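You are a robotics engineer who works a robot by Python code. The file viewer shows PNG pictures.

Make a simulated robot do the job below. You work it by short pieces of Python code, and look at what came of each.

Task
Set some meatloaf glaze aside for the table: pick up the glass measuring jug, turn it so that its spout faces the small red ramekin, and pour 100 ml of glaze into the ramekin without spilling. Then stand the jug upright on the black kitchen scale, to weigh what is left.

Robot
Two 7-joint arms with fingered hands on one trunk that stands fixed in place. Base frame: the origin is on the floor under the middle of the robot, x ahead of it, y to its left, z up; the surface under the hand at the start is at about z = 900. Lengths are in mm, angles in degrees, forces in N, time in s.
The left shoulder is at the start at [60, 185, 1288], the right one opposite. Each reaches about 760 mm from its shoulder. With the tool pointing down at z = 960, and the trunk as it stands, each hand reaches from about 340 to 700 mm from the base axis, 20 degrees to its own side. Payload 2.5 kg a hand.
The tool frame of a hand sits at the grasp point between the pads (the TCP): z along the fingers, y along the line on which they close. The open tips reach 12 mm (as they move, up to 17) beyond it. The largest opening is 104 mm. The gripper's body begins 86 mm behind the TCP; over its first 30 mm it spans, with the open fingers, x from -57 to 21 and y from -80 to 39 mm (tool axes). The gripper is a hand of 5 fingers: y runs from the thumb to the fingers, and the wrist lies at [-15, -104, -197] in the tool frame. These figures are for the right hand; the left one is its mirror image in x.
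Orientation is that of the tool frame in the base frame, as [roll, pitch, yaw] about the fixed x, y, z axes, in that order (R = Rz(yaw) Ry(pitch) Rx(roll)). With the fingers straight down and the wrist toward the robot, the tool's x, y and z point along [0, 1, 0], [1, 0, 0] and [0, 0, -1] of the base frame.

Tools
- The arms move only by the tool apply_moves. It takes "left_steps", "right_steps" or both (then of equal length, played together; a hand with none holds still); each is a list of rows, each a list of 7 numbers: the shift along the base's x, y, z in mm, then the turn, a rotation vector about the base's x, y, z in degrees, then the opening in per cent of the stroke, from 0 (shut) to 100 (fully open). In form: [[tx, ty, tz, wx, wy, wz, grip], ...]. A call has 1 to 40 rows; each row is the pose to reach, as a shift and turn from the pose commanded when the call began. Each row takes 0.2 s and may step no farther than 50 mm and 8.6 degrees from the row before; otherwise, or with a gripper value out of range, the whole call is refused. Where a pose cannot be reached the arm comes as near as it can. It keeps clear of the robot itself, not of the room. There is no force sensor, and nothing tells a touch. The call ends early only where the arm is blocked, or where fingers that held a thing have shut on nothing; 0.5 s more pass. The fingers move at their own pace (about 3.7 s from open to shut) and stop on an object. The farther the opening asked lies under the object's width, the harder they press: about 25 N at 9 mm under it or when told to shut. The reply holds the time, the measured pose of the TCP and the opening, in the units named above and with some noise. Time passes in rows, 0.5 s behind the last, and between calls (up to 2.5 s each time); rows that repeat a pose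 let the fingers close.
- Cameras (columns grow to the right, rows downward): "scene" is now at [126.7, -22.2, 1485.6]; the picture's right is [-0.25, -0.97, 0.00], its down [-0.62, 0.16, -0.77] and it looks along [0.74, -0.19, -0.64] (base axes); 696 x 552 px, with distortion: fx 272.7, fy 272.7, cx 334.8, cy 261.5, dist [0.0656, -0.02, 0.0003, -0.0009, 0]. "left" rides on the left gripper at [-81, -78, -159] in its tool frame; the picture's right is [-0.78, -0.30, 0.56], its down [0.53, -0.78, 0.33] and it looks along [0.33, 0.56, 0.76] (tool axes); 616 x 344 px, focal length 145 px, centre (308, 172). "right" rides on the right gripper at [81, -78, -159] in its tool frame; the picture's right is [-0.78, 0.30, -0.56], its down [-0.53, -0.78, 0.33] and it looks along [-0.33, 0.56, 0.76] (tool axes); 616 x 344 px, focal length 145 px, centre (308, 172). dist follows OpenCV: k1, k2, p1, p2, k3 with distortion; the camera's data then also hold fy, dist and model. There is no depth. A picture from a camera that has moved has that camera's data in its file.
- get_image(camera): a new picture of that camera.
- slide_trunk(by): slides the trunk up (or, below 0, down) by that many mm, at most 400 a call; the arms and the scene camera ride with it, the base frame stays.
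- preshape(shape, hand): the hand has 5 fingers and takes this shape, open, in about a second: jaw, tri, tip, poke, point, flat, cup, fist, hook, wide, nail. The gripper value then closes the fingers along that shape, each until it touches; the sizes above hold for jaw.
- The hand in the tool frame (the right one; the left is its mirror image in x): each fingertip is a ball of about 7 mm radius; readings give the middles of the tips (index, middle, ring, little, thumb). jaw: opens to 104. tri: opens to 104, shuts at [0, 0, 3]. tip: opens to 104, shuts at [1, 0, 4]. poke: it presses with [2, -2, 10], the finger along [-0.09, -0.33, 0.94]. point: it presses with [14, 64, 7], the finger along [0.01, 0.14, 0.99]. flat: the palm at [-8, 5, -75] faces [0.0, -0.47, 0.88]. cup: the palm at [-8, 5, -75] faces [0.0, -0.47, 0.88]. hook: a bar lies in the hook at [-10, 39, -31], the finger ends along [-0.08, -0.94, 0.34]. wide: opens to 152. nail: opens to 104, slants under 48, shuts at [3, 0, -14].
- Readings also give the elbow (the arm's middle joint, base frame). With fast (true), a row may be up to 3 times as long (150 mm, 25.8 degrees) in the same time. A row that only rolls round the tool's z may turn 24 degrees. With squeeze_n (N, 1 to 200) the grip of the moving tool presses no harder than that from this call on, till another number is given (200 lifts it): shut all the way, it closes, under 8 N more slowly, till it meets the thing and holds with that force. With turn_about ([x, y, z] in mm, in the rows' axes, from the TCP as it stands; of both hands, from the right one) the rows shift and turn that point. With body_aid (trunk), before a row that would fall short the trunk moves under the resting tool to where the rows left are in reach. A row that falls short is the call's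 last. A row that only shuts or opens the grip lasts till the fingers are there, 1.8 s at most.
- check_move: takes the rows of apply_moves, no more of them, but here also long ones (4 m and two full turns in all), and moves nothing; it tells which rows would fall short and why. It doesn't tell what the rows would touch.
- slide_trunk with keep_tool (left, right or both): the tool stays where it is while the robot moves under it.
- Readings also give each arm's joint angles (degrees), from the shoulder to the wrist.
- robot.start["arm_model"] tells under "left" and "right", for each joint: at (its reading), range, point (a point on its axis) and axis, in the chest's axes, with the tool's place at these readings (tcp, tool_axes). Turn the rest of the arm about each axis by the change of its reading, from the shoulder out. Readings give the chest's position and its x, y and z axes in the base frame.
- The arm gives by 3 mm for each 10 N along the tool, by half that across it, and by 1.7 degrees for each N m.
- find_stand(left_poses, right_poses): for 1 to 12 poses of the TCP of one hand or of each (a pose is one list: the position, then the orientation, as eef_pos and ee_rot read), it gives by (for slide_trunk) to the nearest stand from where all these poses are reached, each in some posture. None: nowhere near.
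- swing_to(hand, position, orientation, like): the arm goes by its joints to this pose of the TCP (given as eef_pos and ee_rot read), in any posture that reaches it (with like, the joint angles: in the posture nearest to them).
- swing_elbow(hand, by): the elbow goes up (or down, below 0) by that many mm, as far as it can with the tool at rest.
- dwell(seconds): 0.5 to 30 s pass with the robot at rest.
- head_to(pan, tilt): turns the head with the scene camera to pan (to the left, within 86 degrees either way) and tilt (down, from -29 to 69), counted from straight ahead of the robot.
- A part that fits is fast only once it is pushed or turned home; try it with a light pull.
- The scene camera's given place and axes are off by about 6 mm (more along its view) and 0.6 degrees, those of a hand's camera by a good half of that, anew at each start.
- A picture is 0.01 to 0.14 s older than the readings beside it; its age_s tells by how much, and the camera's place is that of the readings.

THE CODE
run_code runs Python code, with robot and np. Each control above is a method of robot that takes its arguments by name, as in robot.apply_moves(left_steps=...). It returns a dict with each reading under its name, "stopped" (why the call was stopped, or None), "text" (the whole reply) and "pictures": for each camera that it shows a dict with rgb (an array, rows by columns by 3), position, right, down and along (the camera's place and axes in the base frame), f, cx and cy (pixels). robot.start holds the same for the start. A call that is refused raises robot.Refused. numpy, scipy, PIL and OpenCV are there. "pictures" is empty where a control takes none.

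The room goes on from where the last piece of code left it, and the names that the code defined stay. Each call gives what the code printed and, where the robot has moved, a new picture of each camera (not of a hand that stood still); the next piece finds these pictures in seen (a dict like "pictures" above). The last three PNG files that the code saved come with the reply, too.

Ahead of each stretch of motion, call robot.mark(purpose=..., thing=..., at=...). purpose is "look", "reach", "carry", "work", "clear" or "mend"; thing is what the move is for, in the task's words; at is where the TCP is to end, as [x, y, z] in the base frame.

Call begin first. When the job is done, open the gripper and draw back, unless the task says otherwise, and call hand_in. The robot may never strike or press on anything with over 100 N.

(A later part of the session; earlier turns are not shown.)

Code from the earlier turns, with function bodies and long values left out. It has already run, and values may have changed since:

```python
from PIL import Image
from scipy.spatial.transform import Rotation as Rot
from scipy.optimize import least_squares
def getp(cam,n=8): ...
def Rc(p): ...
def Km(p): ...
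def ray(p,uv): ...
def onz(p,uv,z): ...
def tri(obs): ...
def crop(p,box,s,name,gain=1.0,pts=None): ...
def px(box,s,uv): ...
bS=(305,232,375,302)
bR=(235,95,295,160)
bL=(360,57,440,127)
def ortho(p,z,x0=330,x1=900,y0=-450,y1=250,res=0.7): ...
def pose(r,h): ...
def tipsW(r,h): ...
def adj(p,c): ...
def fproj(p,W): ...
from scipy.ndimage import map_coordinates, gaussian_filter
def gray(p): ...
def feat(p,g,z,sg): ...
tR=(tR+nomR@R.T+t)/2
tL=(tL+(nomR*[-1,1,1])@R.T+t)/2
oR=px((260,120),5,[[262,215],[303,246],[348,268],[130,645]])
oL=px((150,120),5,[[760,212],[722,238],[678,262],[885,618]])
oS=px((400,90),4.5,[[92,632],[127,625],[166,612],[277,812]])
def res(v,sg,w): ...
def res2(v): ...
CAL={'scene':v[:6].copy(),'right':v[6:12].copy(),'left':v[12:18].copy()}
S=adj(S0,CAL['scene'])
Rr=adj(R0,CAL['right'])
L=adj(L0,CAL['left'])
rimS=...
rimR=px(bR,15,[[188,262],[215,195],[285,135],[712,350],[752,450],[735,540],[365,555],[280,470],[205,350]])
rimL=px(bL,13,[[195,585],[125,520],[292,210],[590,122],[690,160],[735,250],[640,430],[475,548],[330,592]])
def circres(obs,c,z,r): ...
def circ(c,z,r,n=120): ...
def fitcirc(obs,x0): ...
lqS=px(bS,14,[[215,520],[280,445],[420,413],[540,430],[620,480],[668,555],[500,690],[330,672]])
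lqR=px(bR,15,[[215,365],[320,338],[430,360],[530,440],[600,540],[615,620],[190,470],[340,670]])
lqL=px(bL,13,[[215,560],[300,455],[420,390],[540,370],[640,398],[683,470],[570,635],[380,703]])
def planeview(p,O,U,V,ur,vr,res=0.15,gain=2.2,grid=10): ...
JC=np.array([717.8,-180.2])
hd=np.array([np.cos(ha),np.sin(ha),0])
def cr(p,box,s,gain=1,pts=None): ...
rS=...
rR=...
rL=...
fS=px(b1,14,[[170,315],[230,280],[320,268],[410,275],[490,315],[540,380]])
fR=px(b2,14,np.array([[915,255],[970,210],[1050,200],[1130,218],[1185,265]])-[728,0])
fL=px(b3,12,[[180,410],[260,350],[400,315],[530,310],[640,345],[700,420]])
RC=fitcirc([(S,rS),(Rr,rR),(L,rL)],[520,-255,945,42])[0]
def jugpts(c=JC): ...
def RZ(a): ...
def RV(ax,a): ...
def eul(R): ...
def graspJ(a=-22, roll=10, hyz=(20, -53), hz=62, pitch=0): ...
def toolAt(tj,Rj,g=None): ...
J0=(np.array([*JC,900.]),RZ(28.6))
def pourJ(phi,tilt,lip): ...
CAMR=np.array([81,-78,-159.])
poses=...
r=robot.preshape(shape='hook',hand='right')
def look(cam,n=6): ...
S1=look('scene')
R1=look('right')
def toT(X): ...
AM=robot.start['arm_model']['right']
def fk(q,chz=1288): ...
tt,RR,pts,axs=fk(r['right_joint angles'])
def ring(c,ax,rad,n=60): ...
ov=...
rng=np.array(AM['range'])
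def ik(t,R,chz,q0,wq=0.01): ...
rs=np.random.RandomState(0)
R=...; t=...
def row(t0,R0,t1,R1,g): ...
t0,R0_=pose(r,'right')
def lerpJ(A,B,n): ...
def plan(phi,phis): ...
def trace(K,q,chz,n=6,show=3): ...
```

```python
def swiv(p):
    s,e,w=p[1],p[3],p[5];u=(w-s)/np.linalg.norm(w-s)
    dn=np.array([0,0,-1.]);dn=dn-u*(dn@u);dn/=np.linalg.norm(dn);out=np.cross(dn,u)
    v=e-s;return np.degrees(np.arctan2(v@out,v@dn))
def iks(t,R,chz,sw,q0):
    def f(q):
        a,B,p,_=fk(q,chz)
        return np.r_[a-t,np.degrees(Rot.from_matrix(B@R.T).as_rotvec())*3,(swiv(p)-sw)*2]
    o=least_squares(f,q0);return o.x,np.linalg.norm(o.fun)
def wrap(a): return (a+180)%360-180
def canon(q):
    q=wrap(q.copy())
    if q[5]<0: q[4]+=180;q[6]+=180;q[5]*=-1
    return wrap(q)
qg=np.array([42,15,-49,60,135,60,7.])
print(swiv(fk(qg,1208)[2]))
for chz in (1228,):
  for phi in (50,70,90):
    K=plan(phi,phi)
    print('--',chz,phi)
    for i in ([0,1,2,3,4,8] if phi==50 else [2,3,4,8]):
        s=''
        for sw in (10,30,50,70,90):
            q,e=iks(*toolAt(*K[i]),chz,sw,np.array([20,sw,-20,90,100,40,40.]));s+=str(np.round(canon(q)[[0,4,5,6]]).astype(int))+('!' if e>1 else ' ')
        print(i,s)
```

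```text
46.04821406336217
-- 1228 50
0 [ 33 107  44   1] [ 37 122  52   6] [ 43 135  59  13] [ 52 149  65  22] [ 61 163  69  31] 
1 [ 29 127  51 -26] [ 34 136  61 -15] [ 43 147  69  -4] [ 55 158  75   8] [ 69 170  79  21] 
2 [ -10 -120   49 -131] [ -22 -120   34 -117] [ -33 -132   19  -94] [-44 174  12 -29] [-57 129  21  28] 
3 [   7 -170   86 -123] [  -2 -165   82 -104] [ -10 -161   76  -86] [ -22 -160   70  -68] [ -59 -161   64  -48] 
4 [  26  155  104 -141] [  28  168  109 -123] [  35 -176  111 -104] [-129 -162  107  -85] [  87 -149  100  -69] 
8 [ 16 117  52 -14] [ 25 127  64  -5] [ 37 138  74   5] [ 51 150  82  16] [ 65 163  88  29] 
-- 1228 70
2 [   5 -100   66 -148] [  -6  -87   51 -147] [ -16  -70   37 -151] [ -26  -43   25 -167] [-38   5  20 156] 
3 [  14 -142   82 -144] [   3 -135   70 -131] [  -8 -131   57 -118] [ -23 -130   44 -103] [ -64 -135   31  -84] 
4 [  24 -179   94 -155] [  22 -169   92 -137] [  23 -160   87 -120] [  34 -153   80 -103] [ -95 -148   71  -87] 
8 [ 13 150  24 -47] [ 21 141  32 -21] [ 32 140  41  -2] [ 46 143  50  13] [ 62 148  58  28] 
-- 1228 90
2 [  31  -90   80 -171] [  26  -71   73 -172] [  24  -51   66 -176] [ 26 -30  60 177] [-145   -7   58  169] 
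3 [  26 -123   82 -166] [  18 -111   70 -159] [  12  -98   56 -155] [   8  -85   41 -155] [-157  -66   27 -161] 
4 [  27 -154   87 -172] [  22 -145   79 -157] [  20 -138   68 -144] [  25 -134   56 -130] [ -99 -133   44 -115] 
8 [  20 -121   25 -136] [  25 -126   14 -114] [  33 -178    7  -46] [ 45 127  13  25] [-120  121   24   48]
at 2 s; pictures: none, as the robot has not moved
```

```python
tg,Rg=graspJ(a=-22,roll=3,pitch=8,hyz=(19,-54),hz=62)
tG,RG=toolAt(*J0)
dvec=J0[1][:,0]
tP=tG-30*dvec+[0,0,115]
robot.mark(purpose='reach',thing='glass measuring jug',at=[float(x) for x in np.round(tG)])
r=robot.slide_trunk(by=-60);print(r['text'])
chz=r['chest position'][2]
qP,e=iks(tP,RG,chz,45,qg);print(qP,e)
q0=np.array(r['right_joint angles'])
for s in np.linspace(0,1,11):
    a,B,p,_=fk(q0+(qP-q0)*s,chz);print(np.round(a),np.round(p[5]),np.round(p[3]),np.round(a+B@CAMR))
S2=look('scene',10);R2=look('right',10);L2=look('left',10)
```

```text
time: 2.9
left_eef_pos: [441.8, 77.7, 1133.1]
left_ee_rot: [-179.9, 0.0, 90.0]
left_width: 103.7
left_shape: jaw
left_fingertips: [[-5.5, 58.3, 3.7], [11.2, 58.9, 4.5], [27.7, 60.3, 0.1], [43.2, 56.7, -18.9], [0.3, -58.7, 2.4]]
left_joint angles: [75.1, 28.4, -48.9, 117.3, 51.9, -115.3, 63.2]
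left_elbow: [298.3, 301.1, 1179.5]
right_eef_pos: [442.5, -292.8, 1145.7]
right_ee_rot: [-179.9, 0.0, 90.0]
right_width: 40.2
right_shape: hook
right_fingertips: [[7.8, 33.5, -17.3], [-9.3, 36.7, -11.3], [-28.2, 31.4, -15.3], [-48.0, 22.8, -29.5], [48.4, 47.8, -40.9]]
right_joint angles: [-9.6, 119.2, 17.0, 113.3, 97.4, -52.5, 36.9]
right_elbow: [105.1, -417.1, 1362.4]
trunk travel left (down, up): [-623.0, 317.0]
chest position: [-0.5, -1.2, 1227.9]
chest axes: [[1.0, 0.0, 0.0001], [0.0, 1.0, -0.0001], [-0.0001, 0.0001, 1.0]]
head pan, tilt: [-14.4, 39.9]
[ 40.53741359  23.21401867 -43.22873946  84.67805145 144.25208757  70.05161669 -20.3731924 ] 4.1189476108631036e-13
[ 442. -294. 1144.] [ 338. -309. 1342.] [ 102. -418. 1360.] [ 364. -213. 1303.]
[ 469. -289. 1155.] [ 334. -354. 1321.] [  87. -438. 1320.] [ 363. -252. 1314.]
[ 497. -291. 1174.] [ 332. -388. 1290.] [  80. -451. 1277.] [ 361. -288. 1313.]
[ 524. -303. 1193.] [ 336. -408. 1250.] [  80. -455. 1231.] [ 363. -319. 1301.]
[ 549. -321. 1204.] [ 345. -413. 1207.] [  88. -451. 1187.] [ 370. -338. 1280.]
[ 572. -340. 1203.] [ 360. -400. 1165.] [ 103. -439. 1145.] [ 384. -344. 1253.]
[ 595. -351. 1188.] [ 380. -372. 1128.] [ 125. -419. 1109.] [ 404. -336. 1225.]
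[ 617. -347. 1161.] [ 403. -328. 1099.] [ 151. -393. 1080.] [ 430. -311. 1201.]
[ 637. -323. 1128.] [ 424. -272. 1082.] [ 180. -359. 1059.] [ 457. -272. 1183.]
[ 652. -278. 1095.] [ 441. -206. 1077.] [ 209. -321. 1047.] [ 484. -219. 1173.]
[ 657. -216. 1069.] [ 450. -134. 1083.] [ 236. -279. 1045.] [ 504. -154. 1172.]
at 3 s; pictures: scene, right, left
```

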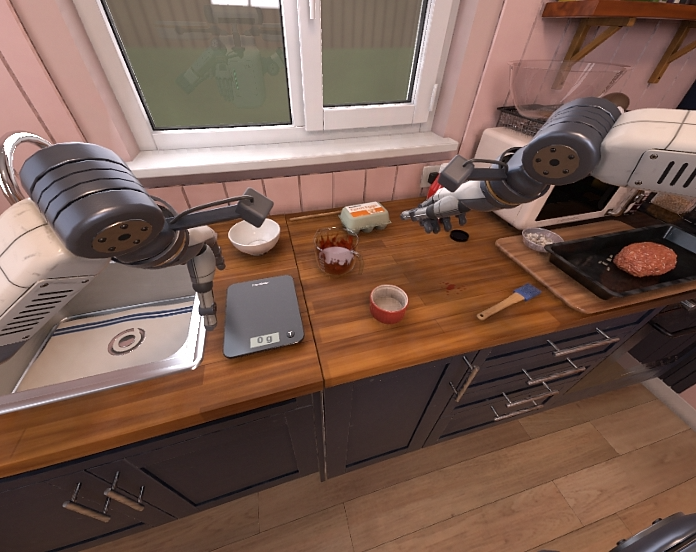

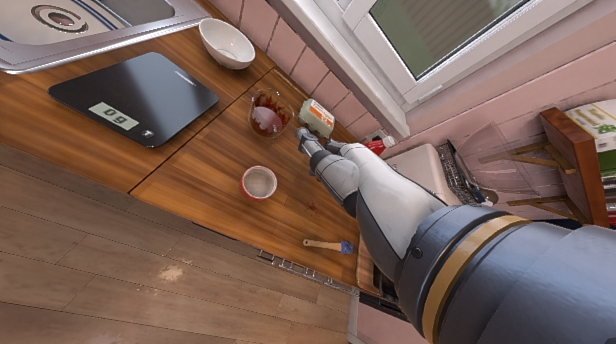

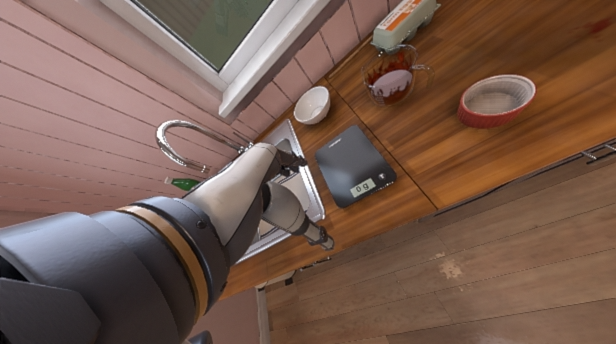

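```python
def camAt(t,R):
    return dict(position=t+R@CAMR,right=R@np.array([-.777,.296,-.556]),down=R@np.array([-.535,-.777,.333]),along=R@np.array([-.333,.556,.761]),f=144.9,cx=308.,cy=172.)
HP=np.array([[-60,0,83],[-85,0,83],[-97,0,65],[-95,0,22.]])
HW=HP@J0[1].T+J0[0]
for back,right_,up,yaw in [(30,0,115,0),(100,0,100,0),(130,0,100,0),(60,30,100,20),(70,40,100,30),(50,60,95,35)]:
    R=RZ(yaw)@RG;t=tG-back*dvec-right_*J0[1][:,1]+[0,0,up];c=camAt(t,R)
    print(back,right_,up,yaw,np.round(fproj(c,HW)).tolist(),np.round(fproj(c,[518,-258,910])),np.round(c['position']),np.round(iks(t,R,chz,50,qg)[0]))
Image.fromarray(np.hstack([planeview(p,[*JC,900],hd,[0,0,1],(40,120),(0,110)) for p in (L2,S2)])).save('a.png')
def box(p,X,h):
    u=fproj(p,X)[0].astype(int);H,W=p['rgb'].shape[:2]
    x=int(np.clip(u[0]-h,0,W-2*h));y=int(np.clip(u[1]-h,0,H-2*h));return (x,y,x+2*h,y+2*h)
Image.fromarray(np.hstack([cr(p,box(p,[710,-185,950],38),8,1.8) for p in (S2,R2,L2)])).save('b.png')
```

```text
30 0 115 0 [[339.0, 230.0], [352.0, 224.0], [365.0, 226.0], [377.0, 237.0]] [[481. 232.]] [ 504. -154. 1172.] [ 43.  26. -48.  85. 147.  72. -17.]
100 0 100 0 [[301.0, 240.0], [311.0, 236.0], [324.0, 237.0], [338.0, 247.0]] [[416. 245.]] [ 443. -188. 1157.] [ 29.  34. -41. 102. 145.  74. -19.]
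130 0 100 0 [[290.0, 245.0], [299.0, 241.0], [311.0, 243.0], [325.0, 251.0]] [[394. 251.]] [ 416. -202. 1157.] [ 22.  38. -36. 109. 144.  74. -20.]
60 30 100 20 [[314.0, 243.0], [326.0, 244.0], [340.0, 249.0], [355.0, 258.0]] [[466. 307.]] [ 480. -251. 1157.] [ 28.  38. -30.  91. 158.  38. -29.]
70 40 100 30 [[307.0, 243.0], [317.0, 247.0], [330.0, 253.0], [345.0, 261.0]] [[441. 334.]] [ 478. -294. 1157.] [ 25.  41. -22.  87. 178.  21. -48.]
50 60 95 35 [[306.0, 255.0], [317.0, 262.0], [331.0, 270.0], [347.0, 278.0]] [[460. 393.]] [ 508. -316. 1152.] [ 33.  39. -25.  73. 208.  11. -78.]
at 3 s; pictures: a.png, b.png
```

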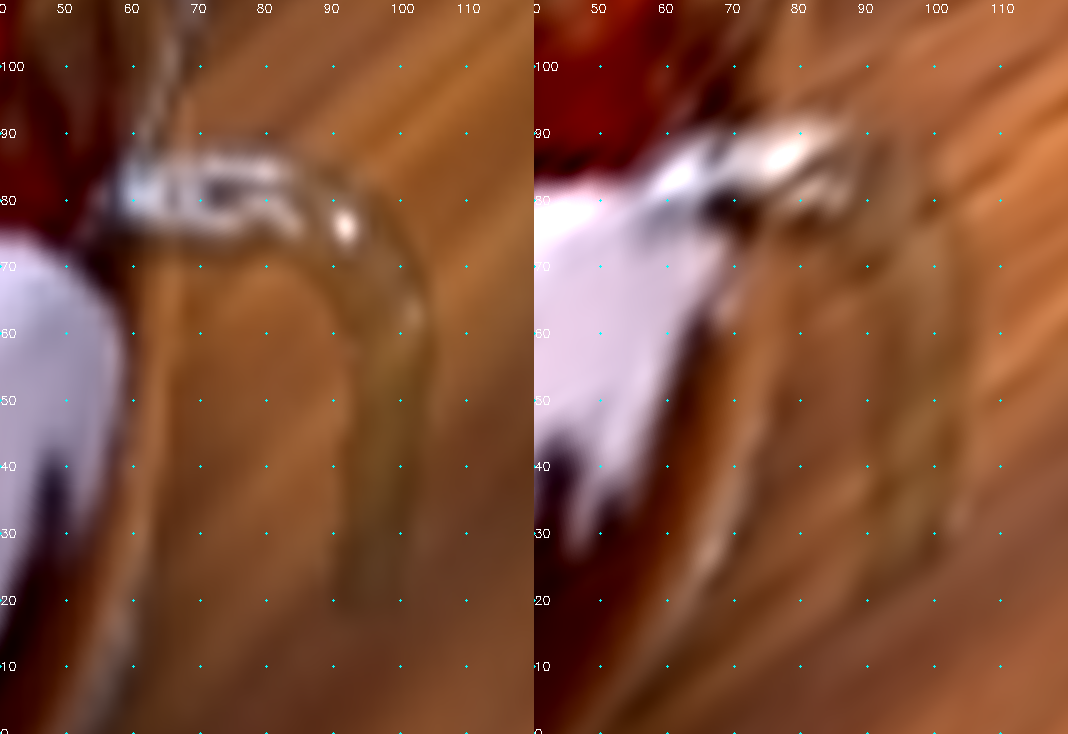

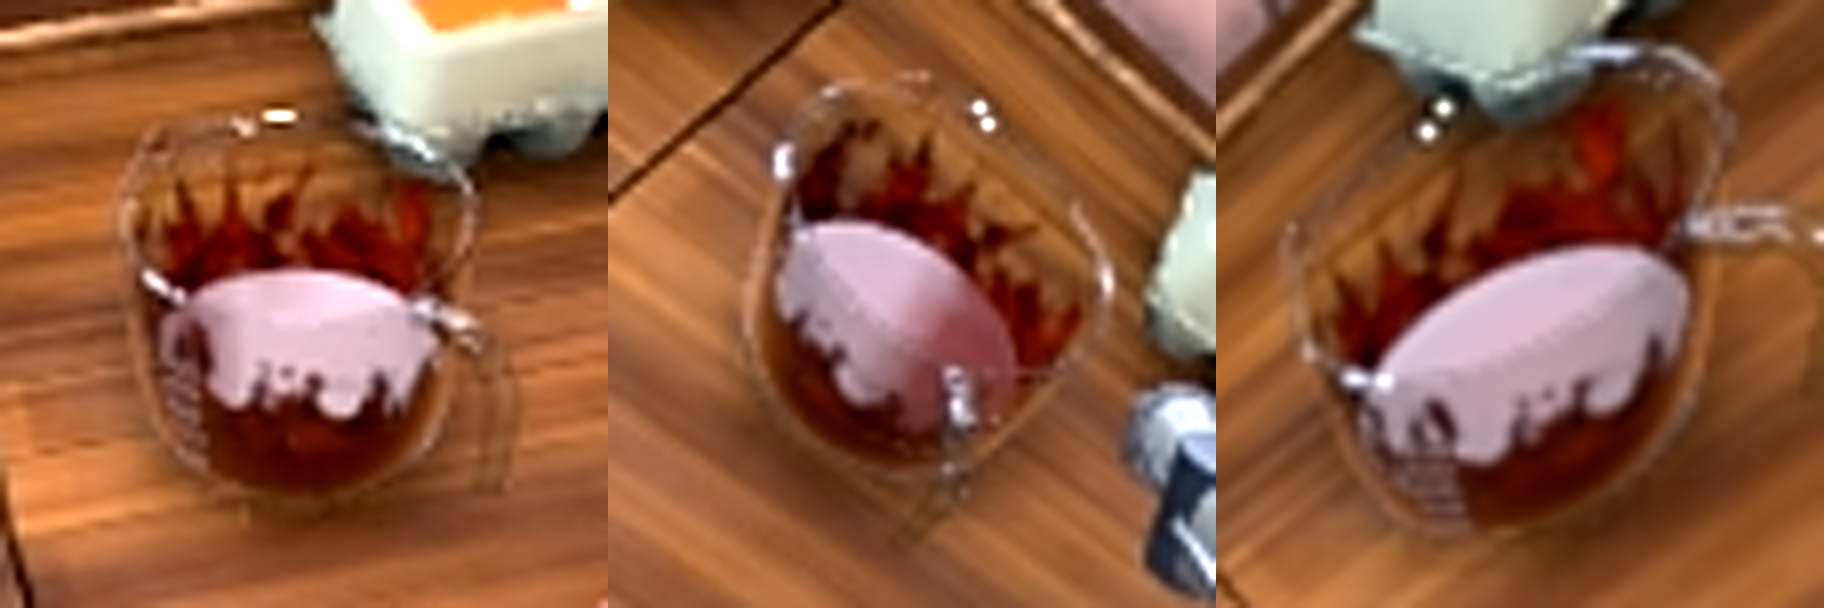

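```python
tP=tG-65*dvec+[0,0,105]
qP,e=iks(tP,RG,chz,45,qg)
r=robot.swing_to(hand='right',position=[float(x) for x in tP],orientation=[float(x) for x in eul(RG)],like=[float(x) for x in qP])
def rep(r):
    print('t',r['time'],'stopped',r['stopped'])
    for k in ['right_eef_pos','right_ee_rot','right_width','right_fingertips','right_joint angles','right_elbow','chest position']: print(k,r[k])
rep(r);print(tP,eul(RG))
S3=look('scene',10);R3=look('right',12);L3=look('left',10)
b=box(R3,[700,-190,950],70);print(b);crop(R3,b,8,'a.png',1.6)
```

```text
t 7.9 stopped None
right_eef_pos [626.9, -233.4, 1058.7]
right_ee_rot [178.2, -81.5, 8.2]
right_width 40.2
right_fingertips [[7.8, 33.5, -17.3], [-9.3, 36.7, -11.3], [-28.2, 31.4, -15.3], [-48.0, 22.8, -29.5], [48.4, 47.8, -40.9]]
right_joint angles [92.1, 34.3, -125.9, 93.9, 4.9, -86.3, -150.8]
right_elbow [291.0, -322.9, 1221.8]
chest position [0.5, -0.3, 1225.8]
[ 626.51804289 -232.93976117 1058.90593835] [178.42481137 -81.45942469   7.96536049]
(240, 177, 380, 317)
at 8 s; pictures: scene, right, a.png
```

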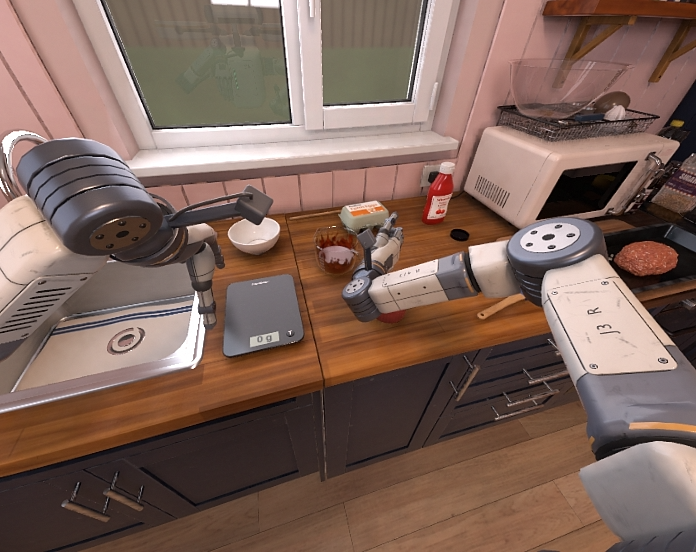

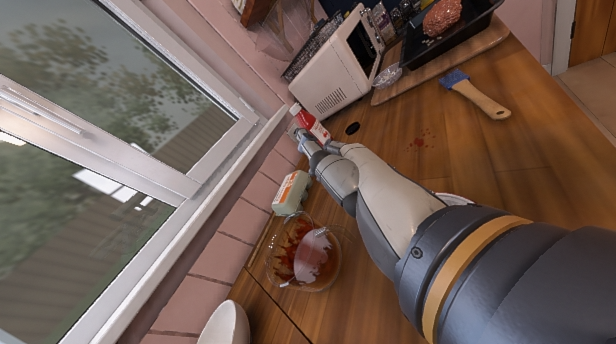

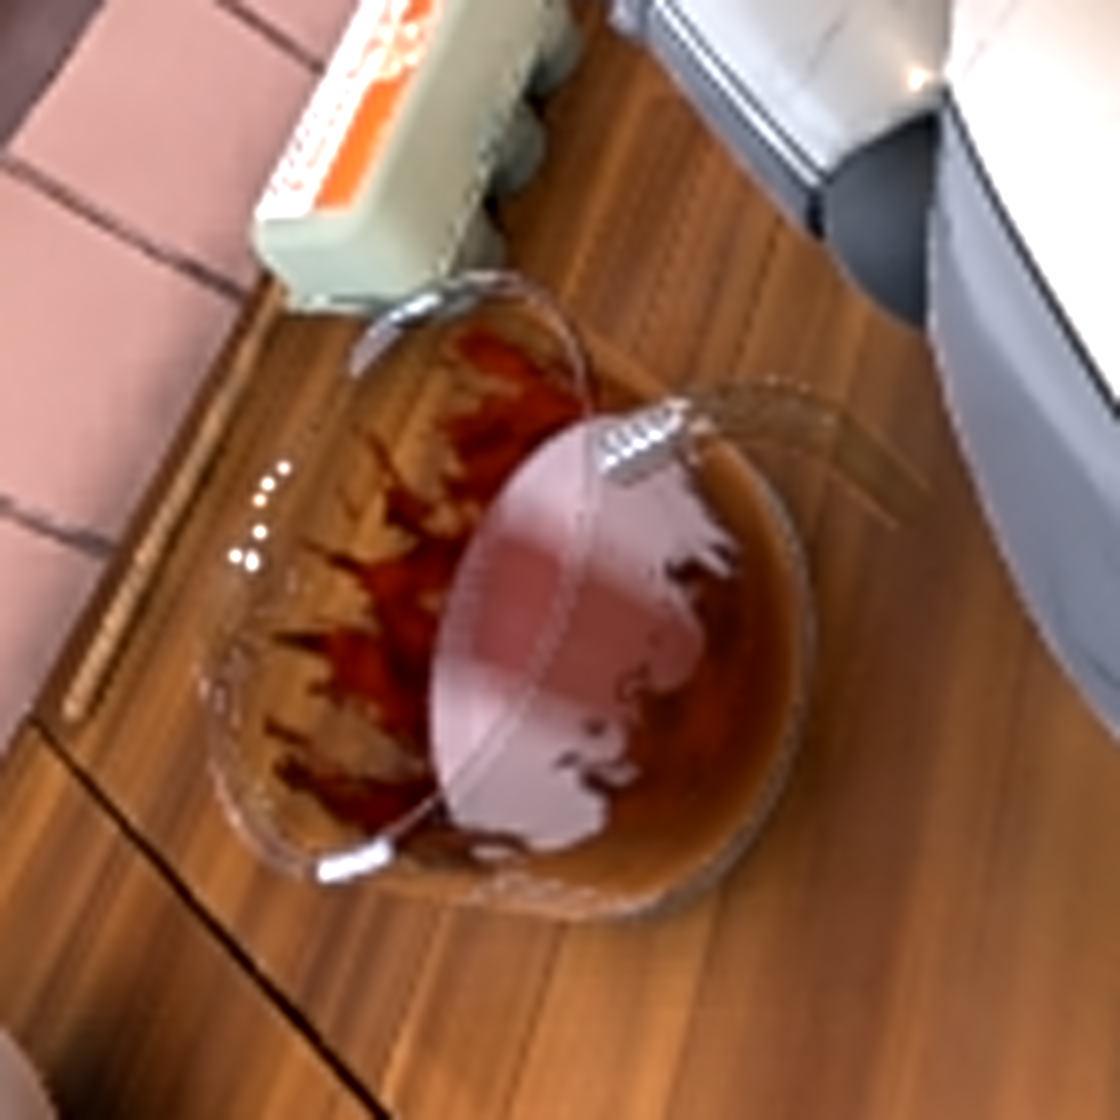

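```python
print(r['text'][:400])
cur=(tP.copy(),RG.copy())
def rowsFor(ps,g,c=None):
    c=c or cur
    gs=g if hasattr(g,'__len__') else [g]*len(ps)
    return [row(c[0],c[1],t,R,gg) for (t,R),gg in zip(ps,gs)]
for phi in (30,45,60,75,90):
    K=plan(phi,phi)
    ps=[toolAt(*K[0])]
    for i in range(len(K)-1): ps+=[toolAt(*J) for J in lerpJ(K[i],K[i+1],2)]
    c=robot.check_move(right_steps=rowsFor(ps,100));print(phi,c['text'].split('\n')[0])
print(c.keys())
hp=np.array([[-u,0,82] for u in range(60,81,4)]+[[-80-18*np.sin(a),0,64+18*np.cos(a)] for a in np.linspace(0,1.6,8)]+[[-98+3*s,0,60-38*s] for s in np.linspace(0,1,10)])
crop(R3,b,8,'a.png',1.6,jugpts()+[(hp@J0[1].T+J0[0],(255,255,255))])
```

```text
time: 7.9
left_eef_pos: [442.4, 77.8, 1133.6]
left_ee_rot: [-179.9, 0.0, 90.0]
left_width: 103.7
left_shape: jaw
left_fingertips: [[-5.5, 58.3, 3.7], [11.2, 58.9, 4.5], [27.7, 60.3, 0.1], [43.2, 56.7, -18.9], [0.3, -58.7, 2.4]]
left_joint angles: [75.5, 28.3, -48.7, 117.1, 52.2, -115.6, 63.2]
left_elbow: [302.0, 301.9, 1176.9]
right_eef_pos: [626.9, -233.4, 1058.7]
right_ee_rot: [178.2, -81.5, 8.2
30 right hand would fall short: row 6, 7, 8, 9, 10, 11, 12, 13, 14, 15 (row 6: joint 4 at its end (1 is at the shoulder); short by 14.0 mm and 10.0 degrees; another posture of the arm reaches the last pose; with body_aid the robot looks for a place from which the rows are in reach)
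45 right hand would fall short: row 8, 9, 10, 11 (row 8: joint 2, 7 at its end (1 is at the shoulder); short by 16.0 mm and 10.0 degrees; another posture of the arm reaches the last pose; with body_aid the robot looks for a place from which the rows are in reach)
60 right hand would fall short: row 7, 8, 9, 10, 11, 12 (row 7: the arm would meet the robot's body; short by 9.0 mm and 9.0 degrees; another posture of the arm reaches the last pose; with body_aid the robot looks for a place from which the rows are in reach)
75 every row is in reach
90 right hand would fall short: row 7, 8, 9, 10, 11, 12 (row 7: joint 3, 5 at its end (1 is at the shoulder); short by 19.0 mm and 16.0 degrees; another posture of the arm reaches the last pose; with body_aid the robot looks for a place from which the rows are in reach)
dict_keys(['stopped', 'text', 'right hand would fall short', 'right fingertips at the last pose, as now bent (base frame)', 'pictures'])
at 8 s; pictures: scene, a.png
```

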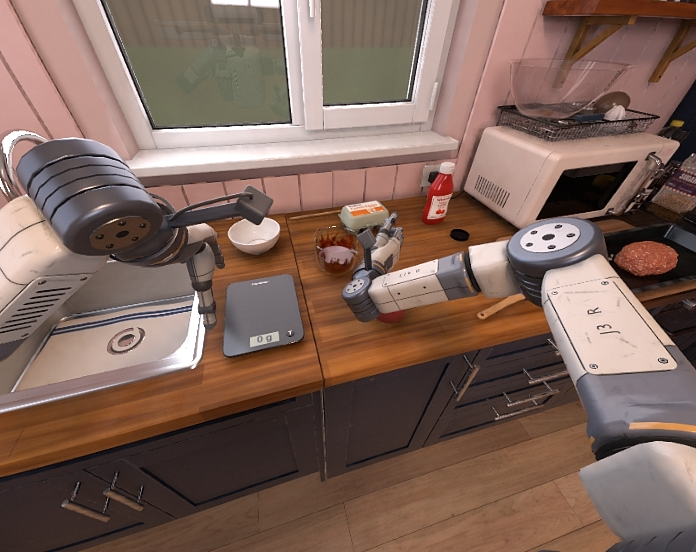

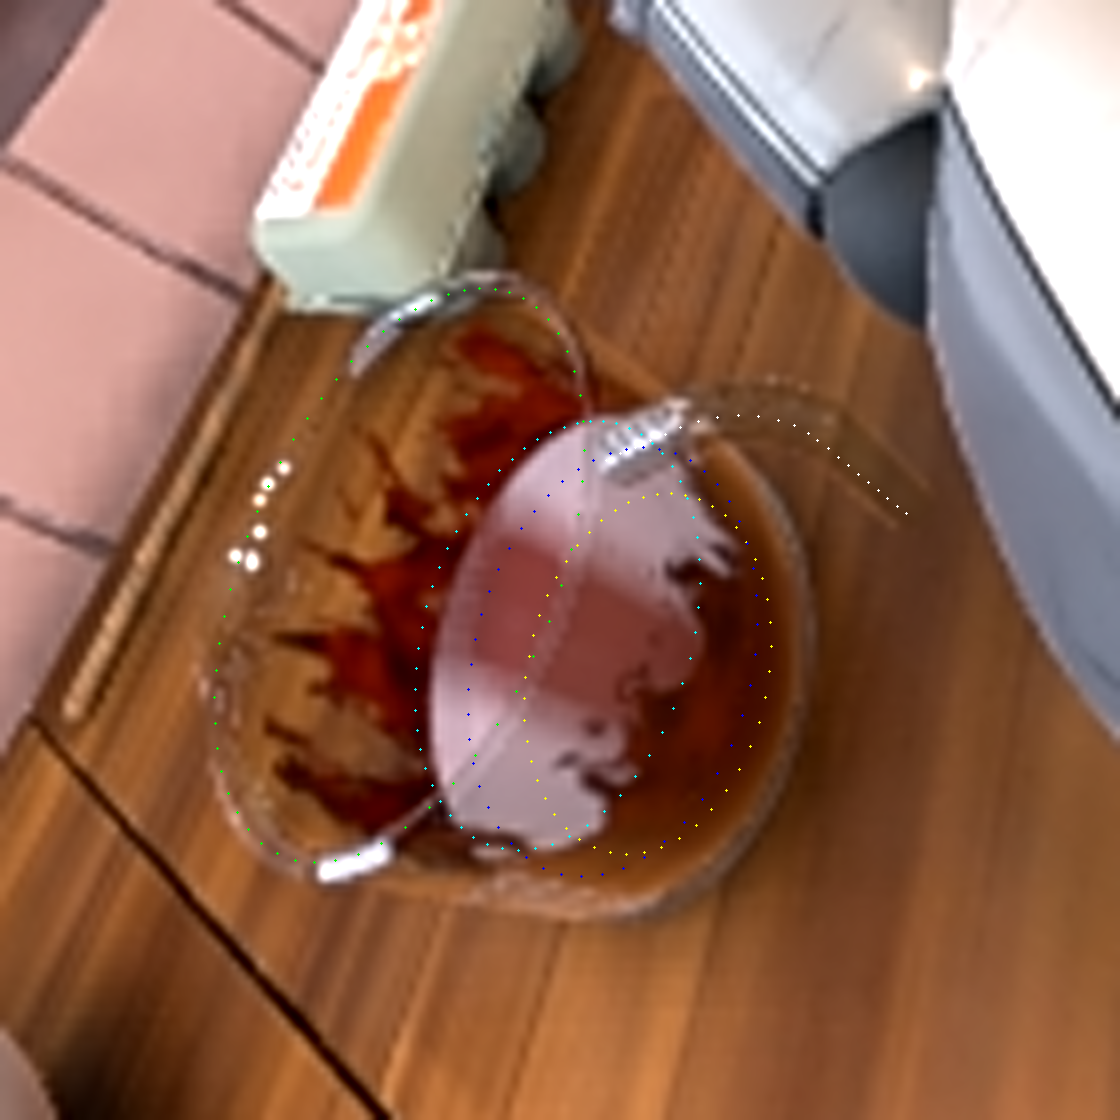

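```python
b3_=b
rim3=px(b,8,[(355,370),(420,305),(490,278),(545,300),(580,365),(590,470),(575,570),(535,680),(470,770),(400,835),(355,860),(300,868),(247,838),(220,780)])
lq3=px(b,8,[(590,420),(545,445),(490,510),(450,600),(433,700),(440,790),(540,852),(590,838)])
lqn3=px(b,8,[(703,640),(738,560),(637,775)])
print(fitcirc([(S,rimS),(Rr,rimR),(L,rimL),(R3,rim3),(R3,rim3)],[718,-180,990,60]))
farL=[(S,lqS[:5]),(Rr,lqR[:7]),(L,lqL[:6]),(R3,lq3),(R3,lq3)]
print(fitcirc(farL,[718,-180,933,48]))
def f(v):
    return np.r_[circres([(S,rimS),(Rr,rimR),(L,rimL),(R3,rim3),(R3,rim3)],v[:2],v[2],v[3]),circres(farL,v[:2],v[4],v[5])]
o=least_squares(f,[718,-180,990,60,933,48],diff_step=1e-4,loss='soft_l1',f_scale=.4);print(o.x,np.std(o.fun))
v=o.x
print('handle end',tri([(S,px(bS,14,[750,800])),(Rr,px(bR,15,[400,905])),(L,px(bL,13,[872,615])),(R3,px(b,8,[912,510]))]))
print('handle root',tri([(S,px(bS,14,[630,505])),(Rr,px(bR,15,[482,620])),(L,px(bL,13,[680,395])),(R3,px(b,8,[608,462]))]))
c=v[:2]
crop(R3,b,8,'a.png',1.6,[(circ(c,v[2],v[3]),(0,255,0)),(circ(c,v[4],v[5]),(0,255,255)),(circ(c,903,50),(255,255,0)),(circ(c,906,44),(0,0,255))])
Image.fromarray(planeview(R3,[*c,900],hd,[0,0,1],(40,120),(0,110),res=.12)).save('b.png')
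Image.fromarray(planeview(R3,[*c,v[2]],[0,-1,0],[1,0,0],(-85,85),(-100,90),res=.2,grid=10)).save('c.png')
for sag in (0,15,28):
  g=(RV([0,1,0],-sag)@(tg-[-97,0,62])+[-97,0,62],RV([0,1,0],-sag)@Rg)
  for phi in (65,70,75,80,85):
    K=plan(phi,phi)
    ps=[toolAt(*K[0])]
    for i in range(len(K)-1): ps+=[toolAt(*J,g) for J in lerpJ(K[i],K[i+1],2)]
    cc=robot.check_move(right_steps=rowsFor(ps,100));print(sag,phi,cc['text'].split('\n')[0][:150])
```

```text
(array([ 718.3, -180.5,  988.7,   61.7]), np.float64(0.54))
(array([ 722.3, -182.6,  925.1,   50.4]), np.float64(0.59))
[ 718.86373733 -180.79054449  988.23688663   61.89375347  930.03497169   49.00536162] 0.5817650754221892
handle end (array([ 635.02970413, -226.37875214,  922.84545954]), [array([0.31, 0.58]), array([-0.22, -0.02]), array([ 0.15, -0.14]), array([-1.23, -0.26])])
handle root (array([ 668.11403591, -208.40608463,  980.62340195]), [array([0.14, 0.16]), array([-0.  ,  0.44]), array([-0.15,  0.08]), array([-1.02,  0.05])])
0 65 right hand would fall short: row 7, 8, 9, 10, 11 (row 7: the arm would meet the robot's body; short by 5.0 mm and 5.0 degrees; another posture of the 
0 70 every row is in reach
0 75 every row is in reach
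0 80 every row is in reach
0 85 right hand would fall short: row 7, 8, 9, 10, 11, 12 (row 7: joint 3, 5 at its end (1 is at the shoulder); short by 23.0 mm and 23.0 degrees; another 
15 65 right hand would fall short: row 9 (row 9: joint 2, 7 at its end (1 is at the shoulder); short by 12.0 mm and 8.0 degrees; another posture of the arm 
15 70 every row is in reach
15 75 every row is in reach
15 80 every row is in reach
15 85 right hand would fall short: row 7, 8, 9, 10, 11, 12 (row 7: joint 3, 5 at its end (1 is at the shoulder); short by 14.0 mm and 12.0 degrees; another 
28 65 every row is in reach
28 70 every row is in reach
28 75 every row is in reach
28 80 every row is in reach
28 85 right hand would fall short: row 7, 8, 9, 10, 11 (row 7: joint 3, 5 at its end (1 is at the shoulder); short by 4.0 mm and 3.0 degrees; another postur
at 8 s; pictures: scene, a.png, b.png, c.png
```

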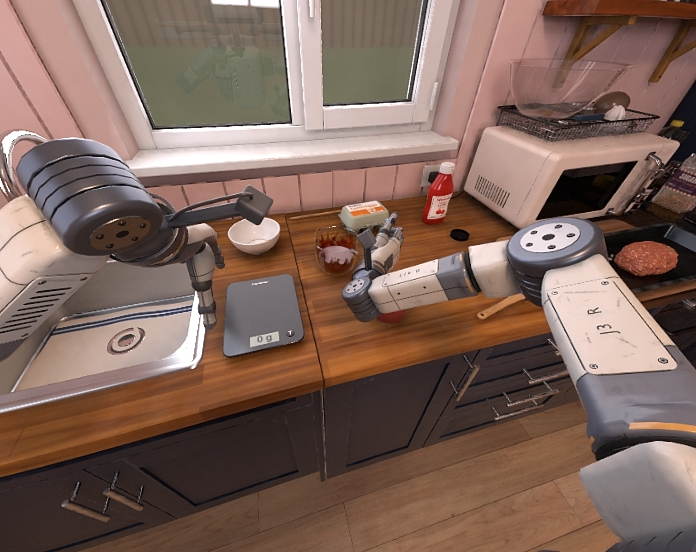

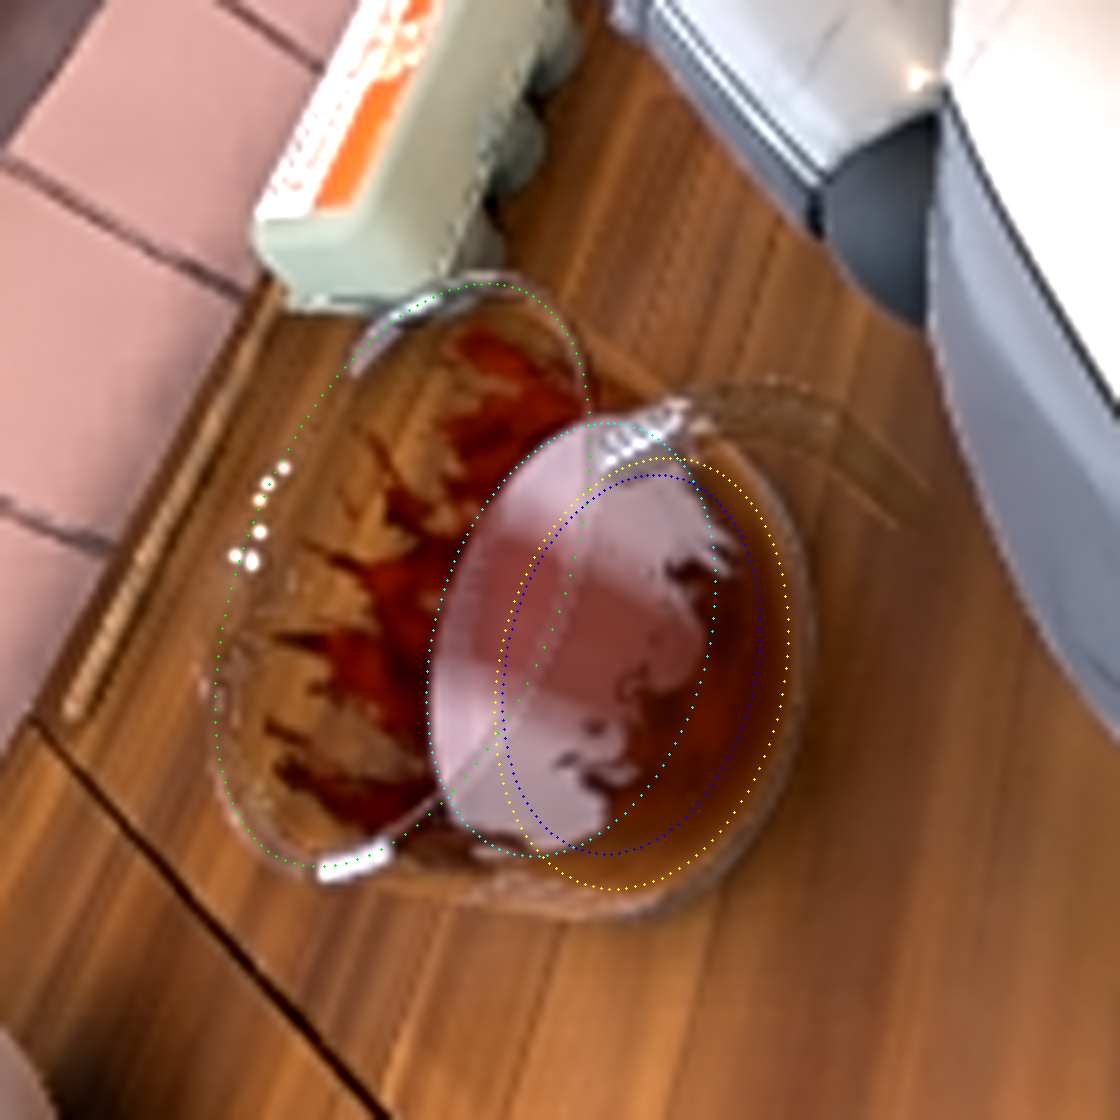

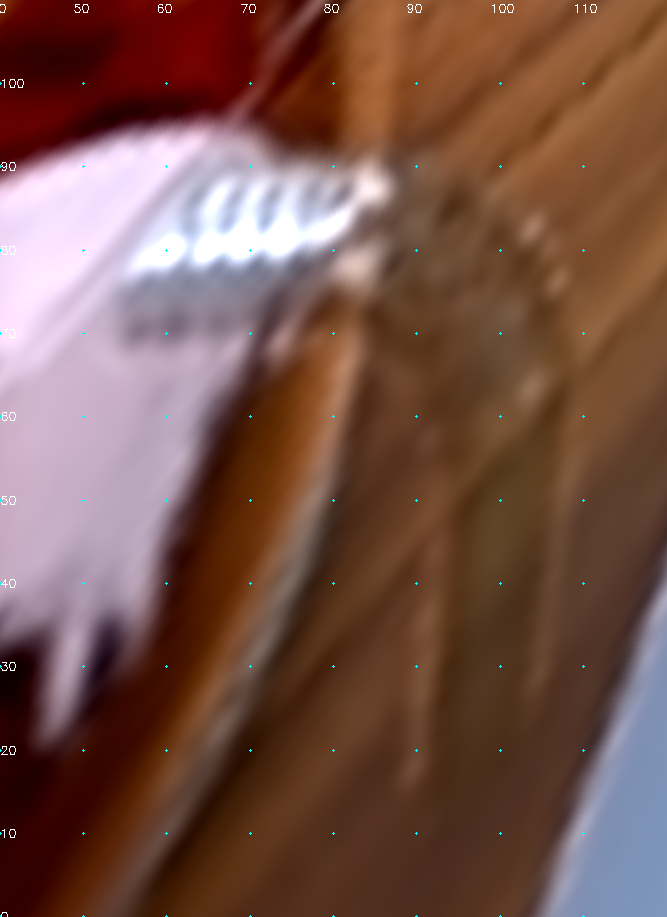

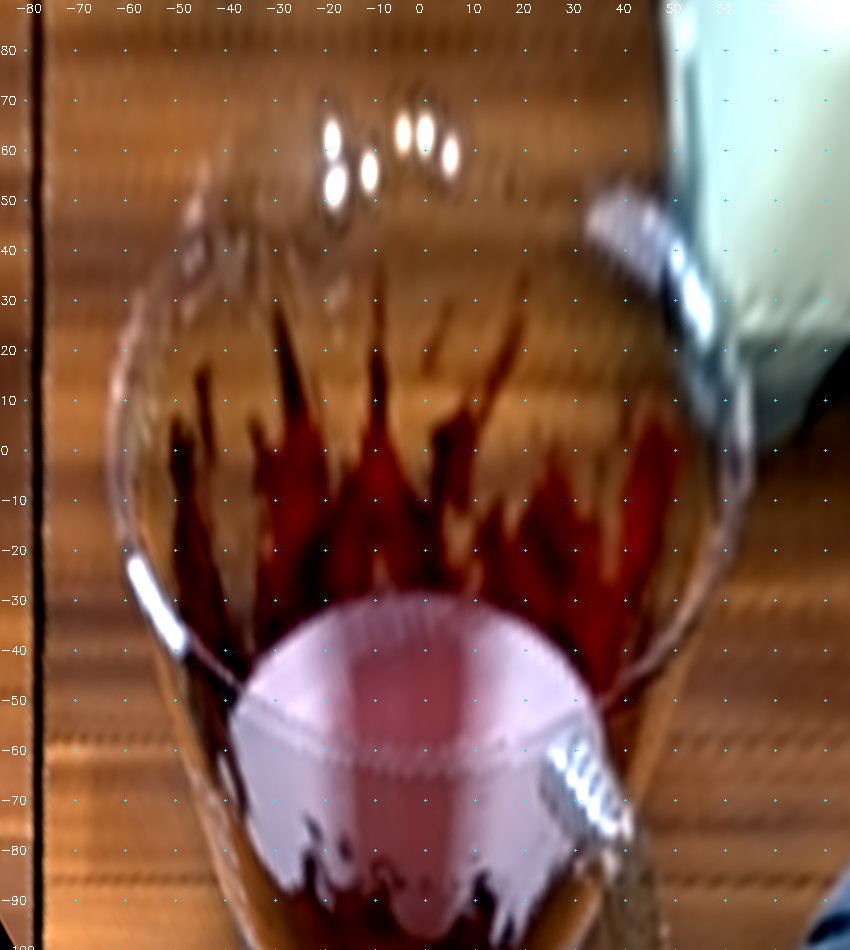

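```python
def unadj(q,c):
    p=dict(q);R=Rot.from_rotvec(np.radians(c[3:6])).as_matrix()@Rc(q)
    p['right'],p['down'],p['along']=R;p['position']=q['position']-c[:3]@R;return p
V={'S':('scene',S),'R':('right',Rr),'L':('left',L),'S2':('scene',S2),'R2':('right',R2),'L2':('left',L2),'R3':('right',R3),'S3':('scene',S3),'R1':('right',R1)}
RAW={k:(c,unadj(p,CAL[c])) for k,(c,p) in V.items()}
GG={k:gray(p) for k,(c,p) in V.items()}
def patch(k,x,y,h=24,st=1.5):
    X,Y=np.meshgrid(x+np.arange(-h,h+.1,st),y+np.arange(-h,h+.1,st),indexing='ij')
    p=V[k][1];W=np.c_[X.ravel(),Y.ravel(),np.full(X.size,900.)];uv=fproj(p,W)
    H,Wd=GG[k].shape
    if ((W-p['position'])@p['along']).min()<20 or uv.min()<1 or uv[:,0].max()>Wd-2 or uv[:,1].max()>H-2: return None
    col=p['f64'][uv[:,1].astype(int),uv[:,0].astype(int)]
    if np.mean((col[:,0]>1.5*col[:,2])&(col[:,1]>1.1*col[:,2]))<.93: return None
    a=map_coordinates(GG[k],[uv[:,1],uv[:,0]],order=1).reshape(X.shape)
    a=gaussian_filter(a,1.5)-gaussian_filter(a,6);return a[3:-3,3:-3]
M=[]
for A,B in [('R2','R3'),('S2','R3'),('L2','R3'),('R2','S2'),('R2','L2'),('S2','L2'),('R1','S'),('R1','L'),('S','L'),('R1','R2'),('S','S2'),('L','L2'),('R1','R3')]:
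    n=0
    for x in np.arange(415,900,30):
        for y in np.arange(-640,170,30):
            a=patch(A,x,y)
            if a is None: continue
            d=np.zeros(2);ok=True
            for it in range(5):
                bb=patch(B,x+d[0],y+d[1])
                if bb is None: ok=False;break
                bb=bb*a.std()/bb.std()
                ga=np.array(np.gradient(a,1.5)).reshape(2,-1);gb=np.array(np.gradient(bb,1.5)).reshape(2,-1);g=(ga+gb)/2
                Hh=g@g.T;d+=np.linalg.solve(Hh+1e-5*np.eye(2),g@(a-bb).ravel())
                if abs(d).max()>7: ok=False;break
            if not ok or np.corrcoef(a.ravel(),bb.ravel())[0,1]<.9: continue
            Hc=(ga@gb.T+gb@ga.T)/2;w,U=np.linalg.eigh(Hc);w=np.maximum(w,1e-9)
            sg=np.sqrt(np.var(a-bb)*60/w+.3**2)
            M.append((A,B,fproj(V[A][1],[x,y,900])[0],fproj(V[B][1],[x+d[0],y+d[1],900])[0],(U/sg).T));n+=1
    print(A,B,n,end='; ')
prs=sorted(set((m[0],m[1]) for m in M))
MM={p:[np.array([m[i] for m in M if (m[0],m[1])==p]) for i in (2,3,4)] for p in prs}
keys=list(V)
def res3(v):
    C={'scene':v[:6],'right':v[6:12],'left':v[12:18]};z=900+v[18];dv=v[19:].reshape(-1,6)
    P_={k:adj(RAW[k][1],C[RAW[k][0]]+dv[i]) for i,k in enumerate(keys)}
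    e=[np.einsum('nij,nj->ni',W,(onz(P_[A],ua,z)-onz(P_[B],ub,z))[:,:2]).ravel()*.5 for (A,B),(ua,ub,W) in MM.items()]
    pr=np.r_[v[:6]/[4,4,6,.4,.4,.4],v[6:12]/[2.2,2.2,3.3,.22,.22,.22],v[12:18]/[2.2,2.2,3.3,.22,.22,.22],v[18]/4,(dv/[.3,.3,.3,.04,.04,.04]).ravel()]
    ft=np.r_[(fproj(P_['R'],tR[[0,1,2,4]])-oR).ravel(),(fproj(P_['L'],tL[[0,1,2,4]])-oL).ravel(),(fproj(P_['S'],tR[[0,1,2,4]])-oS).ravel()]/1.0
    return np.r_[np.concatenate(e),pr,ft]
v0=np.r_[CAL['scene'],CAL['right'],CAL['left'],0,np.zeros(6*len(keys))]
print('\n',np.sum(res3(v0)**2))
o=least_squares(res3,v0,loss='soft_l1');print(np.sum(o.fun**2),len(o.fun));print(np.round(v0[:19],2));print(np.round(o.x[:19],2));print(np.round(np.sqrt(np.diag(np.linalg.inv(o.jac.T@o.jac)))[:19],2))
vBA=o.x.copy();print(np.round(vBA[19:].reshape(-1,6),2))
```

```text
R2 R3 62; S2 R3 79; L2 R3 11; R2 S2 147; R2 L2 88; S2 L2 129; R1 S 186; R1 L 130; S L 159; R1 R2 179; S S2 246; L L2 152; R1 R3 71; 
 17075.13696570687
1271.4434501210105 3375
[ 0.4   0.11 -2.18 -0.23  0.27  0.28  2.66  0.47  2.12 -0.08  0.22 -0.    1.    4.42 -1.22 -0.03 -0.1   0.1   0.  ]
[ 1.25  0.87 -0.61 -0.19  0.32  0.15  1.06  1.97  2.7   0.13  0.3  -0.04  0.37  2.48 -3.22 -0.18  0.14  0.05  3.18]
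[0.88 0.61 1.13 0.05 0.07 0.06 0.53 0.63 1.09 0.05 0.05 0.07 0.73 0.94 0.97 0.07 0.06 0.07 1.42]
[[ 0.33  0.08  0.15 -0.01 -0.01  0.01]
 [ 0.12 -0.01  0.04  0.    0.01 -0.  ]
 [ 0.21  0.87  0.3  -0.03  0.03  0.02]
 [-0.31 -0.07 -0.16  0.01  0.01 -0.01]
 [ 0.05 -2.78  0.06  0.08 -0.01  0.  ]
 [-0.19 -0.47 -0.37  0.02 -0.02 -0.02]
 [-0.12  0.05  0.01 -0.    0.02 -0.  ]
 [ 0.   -0.   -0.   -0.   -0.    0.  ]
 [-0.03  0.95 -0.1  -0.04 -0.01 -0.  ]]
at 8 s; pictures: none, as the robot has not moved
```

```python
def res4(v):
    e=res3(v);n=6*len(keys);e[-24-n:-24]*=0.35;return e
o=least_squares(res4,vBA,loss='soft_l1');print(np.sum(o.fun**2));print(np.round(o.x[:19],2));print(np.round(np.sqrt(np.diag(np.linalg.inv(o.jac.T@o.jac)))[:19],2))
vBA=o.x.copy();dv=vBA[19:].reshape(-1,6);print(np.round(dv,2));print(np.round(o.fun[-24:],1))
CAL={'scene':vBA[:6].copy(),'right':vBA[6:12].copy(),'left':vBA[12:18].copy()};ZC=900+vBA[18]
PV={k:adj(RAW[k][1],CAL[RAW[k][0]]+dv[i]) for i,k in enumerate(keys)}
S,Rr,L,S2,R2,L2,R3=[PV[k] for k in ['S','R','L','S2','R2','L2','R3']]
farL=[(S,lqS[:5]),(Rr,lqR[:7]),(L,lqL[:6]),(R3,lq3),(R3,lq3)]
print(fitcirc([(S,rimS),(Rr,rimR),(L,rimL),(R3,rim3),(R3,rim3)],[718,-180,990,60]))
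print(fitcirc(farL,[718,-180,933,48]))
o=least_squares(f,[718,-180,990,60,933,48],diff_step=1e-4,loss='soft_l1',f_scale=.4);print(o.x,np.std(o.fun))
print('handle end',tri([(S,px(bS,14,[750,800])),(Rr,px(bR,15,[400,905])),(L,px(bL,13,[872,615])),(R3,px(b,8,[912,510]))]))
print('handle root',tri([(S,px(bS,14,[630,505])),(Rr,px(bR,15,[482,620])),(L,px(bL,13,[680,395])),(R3,px(b,8,[608,462]))]))
print('ramekin rim',fitcirc([(S,rS),(Rr,rR),(L,rL)],[520,-255,945,42]))
print('floor',fitcirc([(S,fS),(Rr,fR),(L,fL)],[520,-255,905,36]))
c=o.x[:2]
Image.fromarray(np.hstack([planeview(p,[*c,900],hd,[0,0,1],(40,120),(0,110)) for p in (L2,S2,R3)])).save('a.png')
for k in ['R','R1','R2','R3']: print(k,RAW[k][1]['position'],RAW[k][1]['age_s'])
```

```text
1151.2292242779204
[ 1.28  0.09  0.48 -0.19  0.29  0.18  0.59  1.31  1.64  0.11  0.29 -0.01  0.26  2.06 -3.88 -0.17  0.12  0.08  6.54]
[1.24 0.98 1.52 0.09 0.12 0.11 0.83 0.87 1.43 0.08 0.1  0.1  0.96 1.17 1.36 0.11 0.1  0.11 2.71]
[[ 0.61  0.23  0.29 -0.02 -0.01  0.02]
 [ 0.78  0.17  0.38 -0.02  0.03 -0.  ]
 [ 0.41  1.17  0.43 -0.03  0.04  0.03]
 [-0.52 -0.23 -0.28  0.    0.04 -0.01]
 [ 0.29 -2.7   0.09  0.08 -0.05  0.01]
 [-0.36 -0.55 -0.73 -0.01 -0.01 -0.  ]
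 [-0.83  0.1  -0.71 -0.    0.11 -0.02]
 [-0.   -0.    0.   -0.    0.   -0.  ]
 [-0.17  1.31  0.22 -0.02 -0.02  0.01]]
[ 0.1  0.6 -0.1  0.4  0.3  0.7  1.  -1.3 -0.1  0.6 -0.2  1.3 -0.7  0.6 -1.4 -0.9  0.2 -0.4  0.5  0.1  0.3 -0.2  0.6 -0.4]
(array([ 711.2, -179.4,  995.9,   60.1]), np.float64(0.47))
(array([ 714.4, -181.6,  934.2,   48.9]), np.float64(0.63))
[ 711.58262292 -179.71337991  995.54500956   60.22611477  938.61393492   47.44180648] 0.5850469601619318
handle end (array([ 630.38944593, -225.26543245,  929.75930704]), [array([0.08, 0.26]), array([-0.41,  0.04]), array([-0.35, -0.18]), array([-0.22, -0.9 ])])
handle root (array([ 662.04726996, -207.2546593 ,  987.48648271]), [array([-0.06, -0.16]), array([-0.28,  0.44]), array([-0.35,  0.08]), array([-0.31, -0.58])])
ramekin rim (array([ 514.5, -256.9,  951.3,   41.3]), np.float64(0.29))
floor (array([ 515. , -258.5,  914.6,   36.9]), np.float64(0.3))
R [ 364.3 -212.6 1361.9] 0.031
R1 [ 364.3 -212.5 1361.9] 0.027
R2 [ 361.2 -213.6 1302.1] 0.024
R3 [ 471.8 -170.2 1162.1] 0.042
at 8 s; pictures: a.png
```

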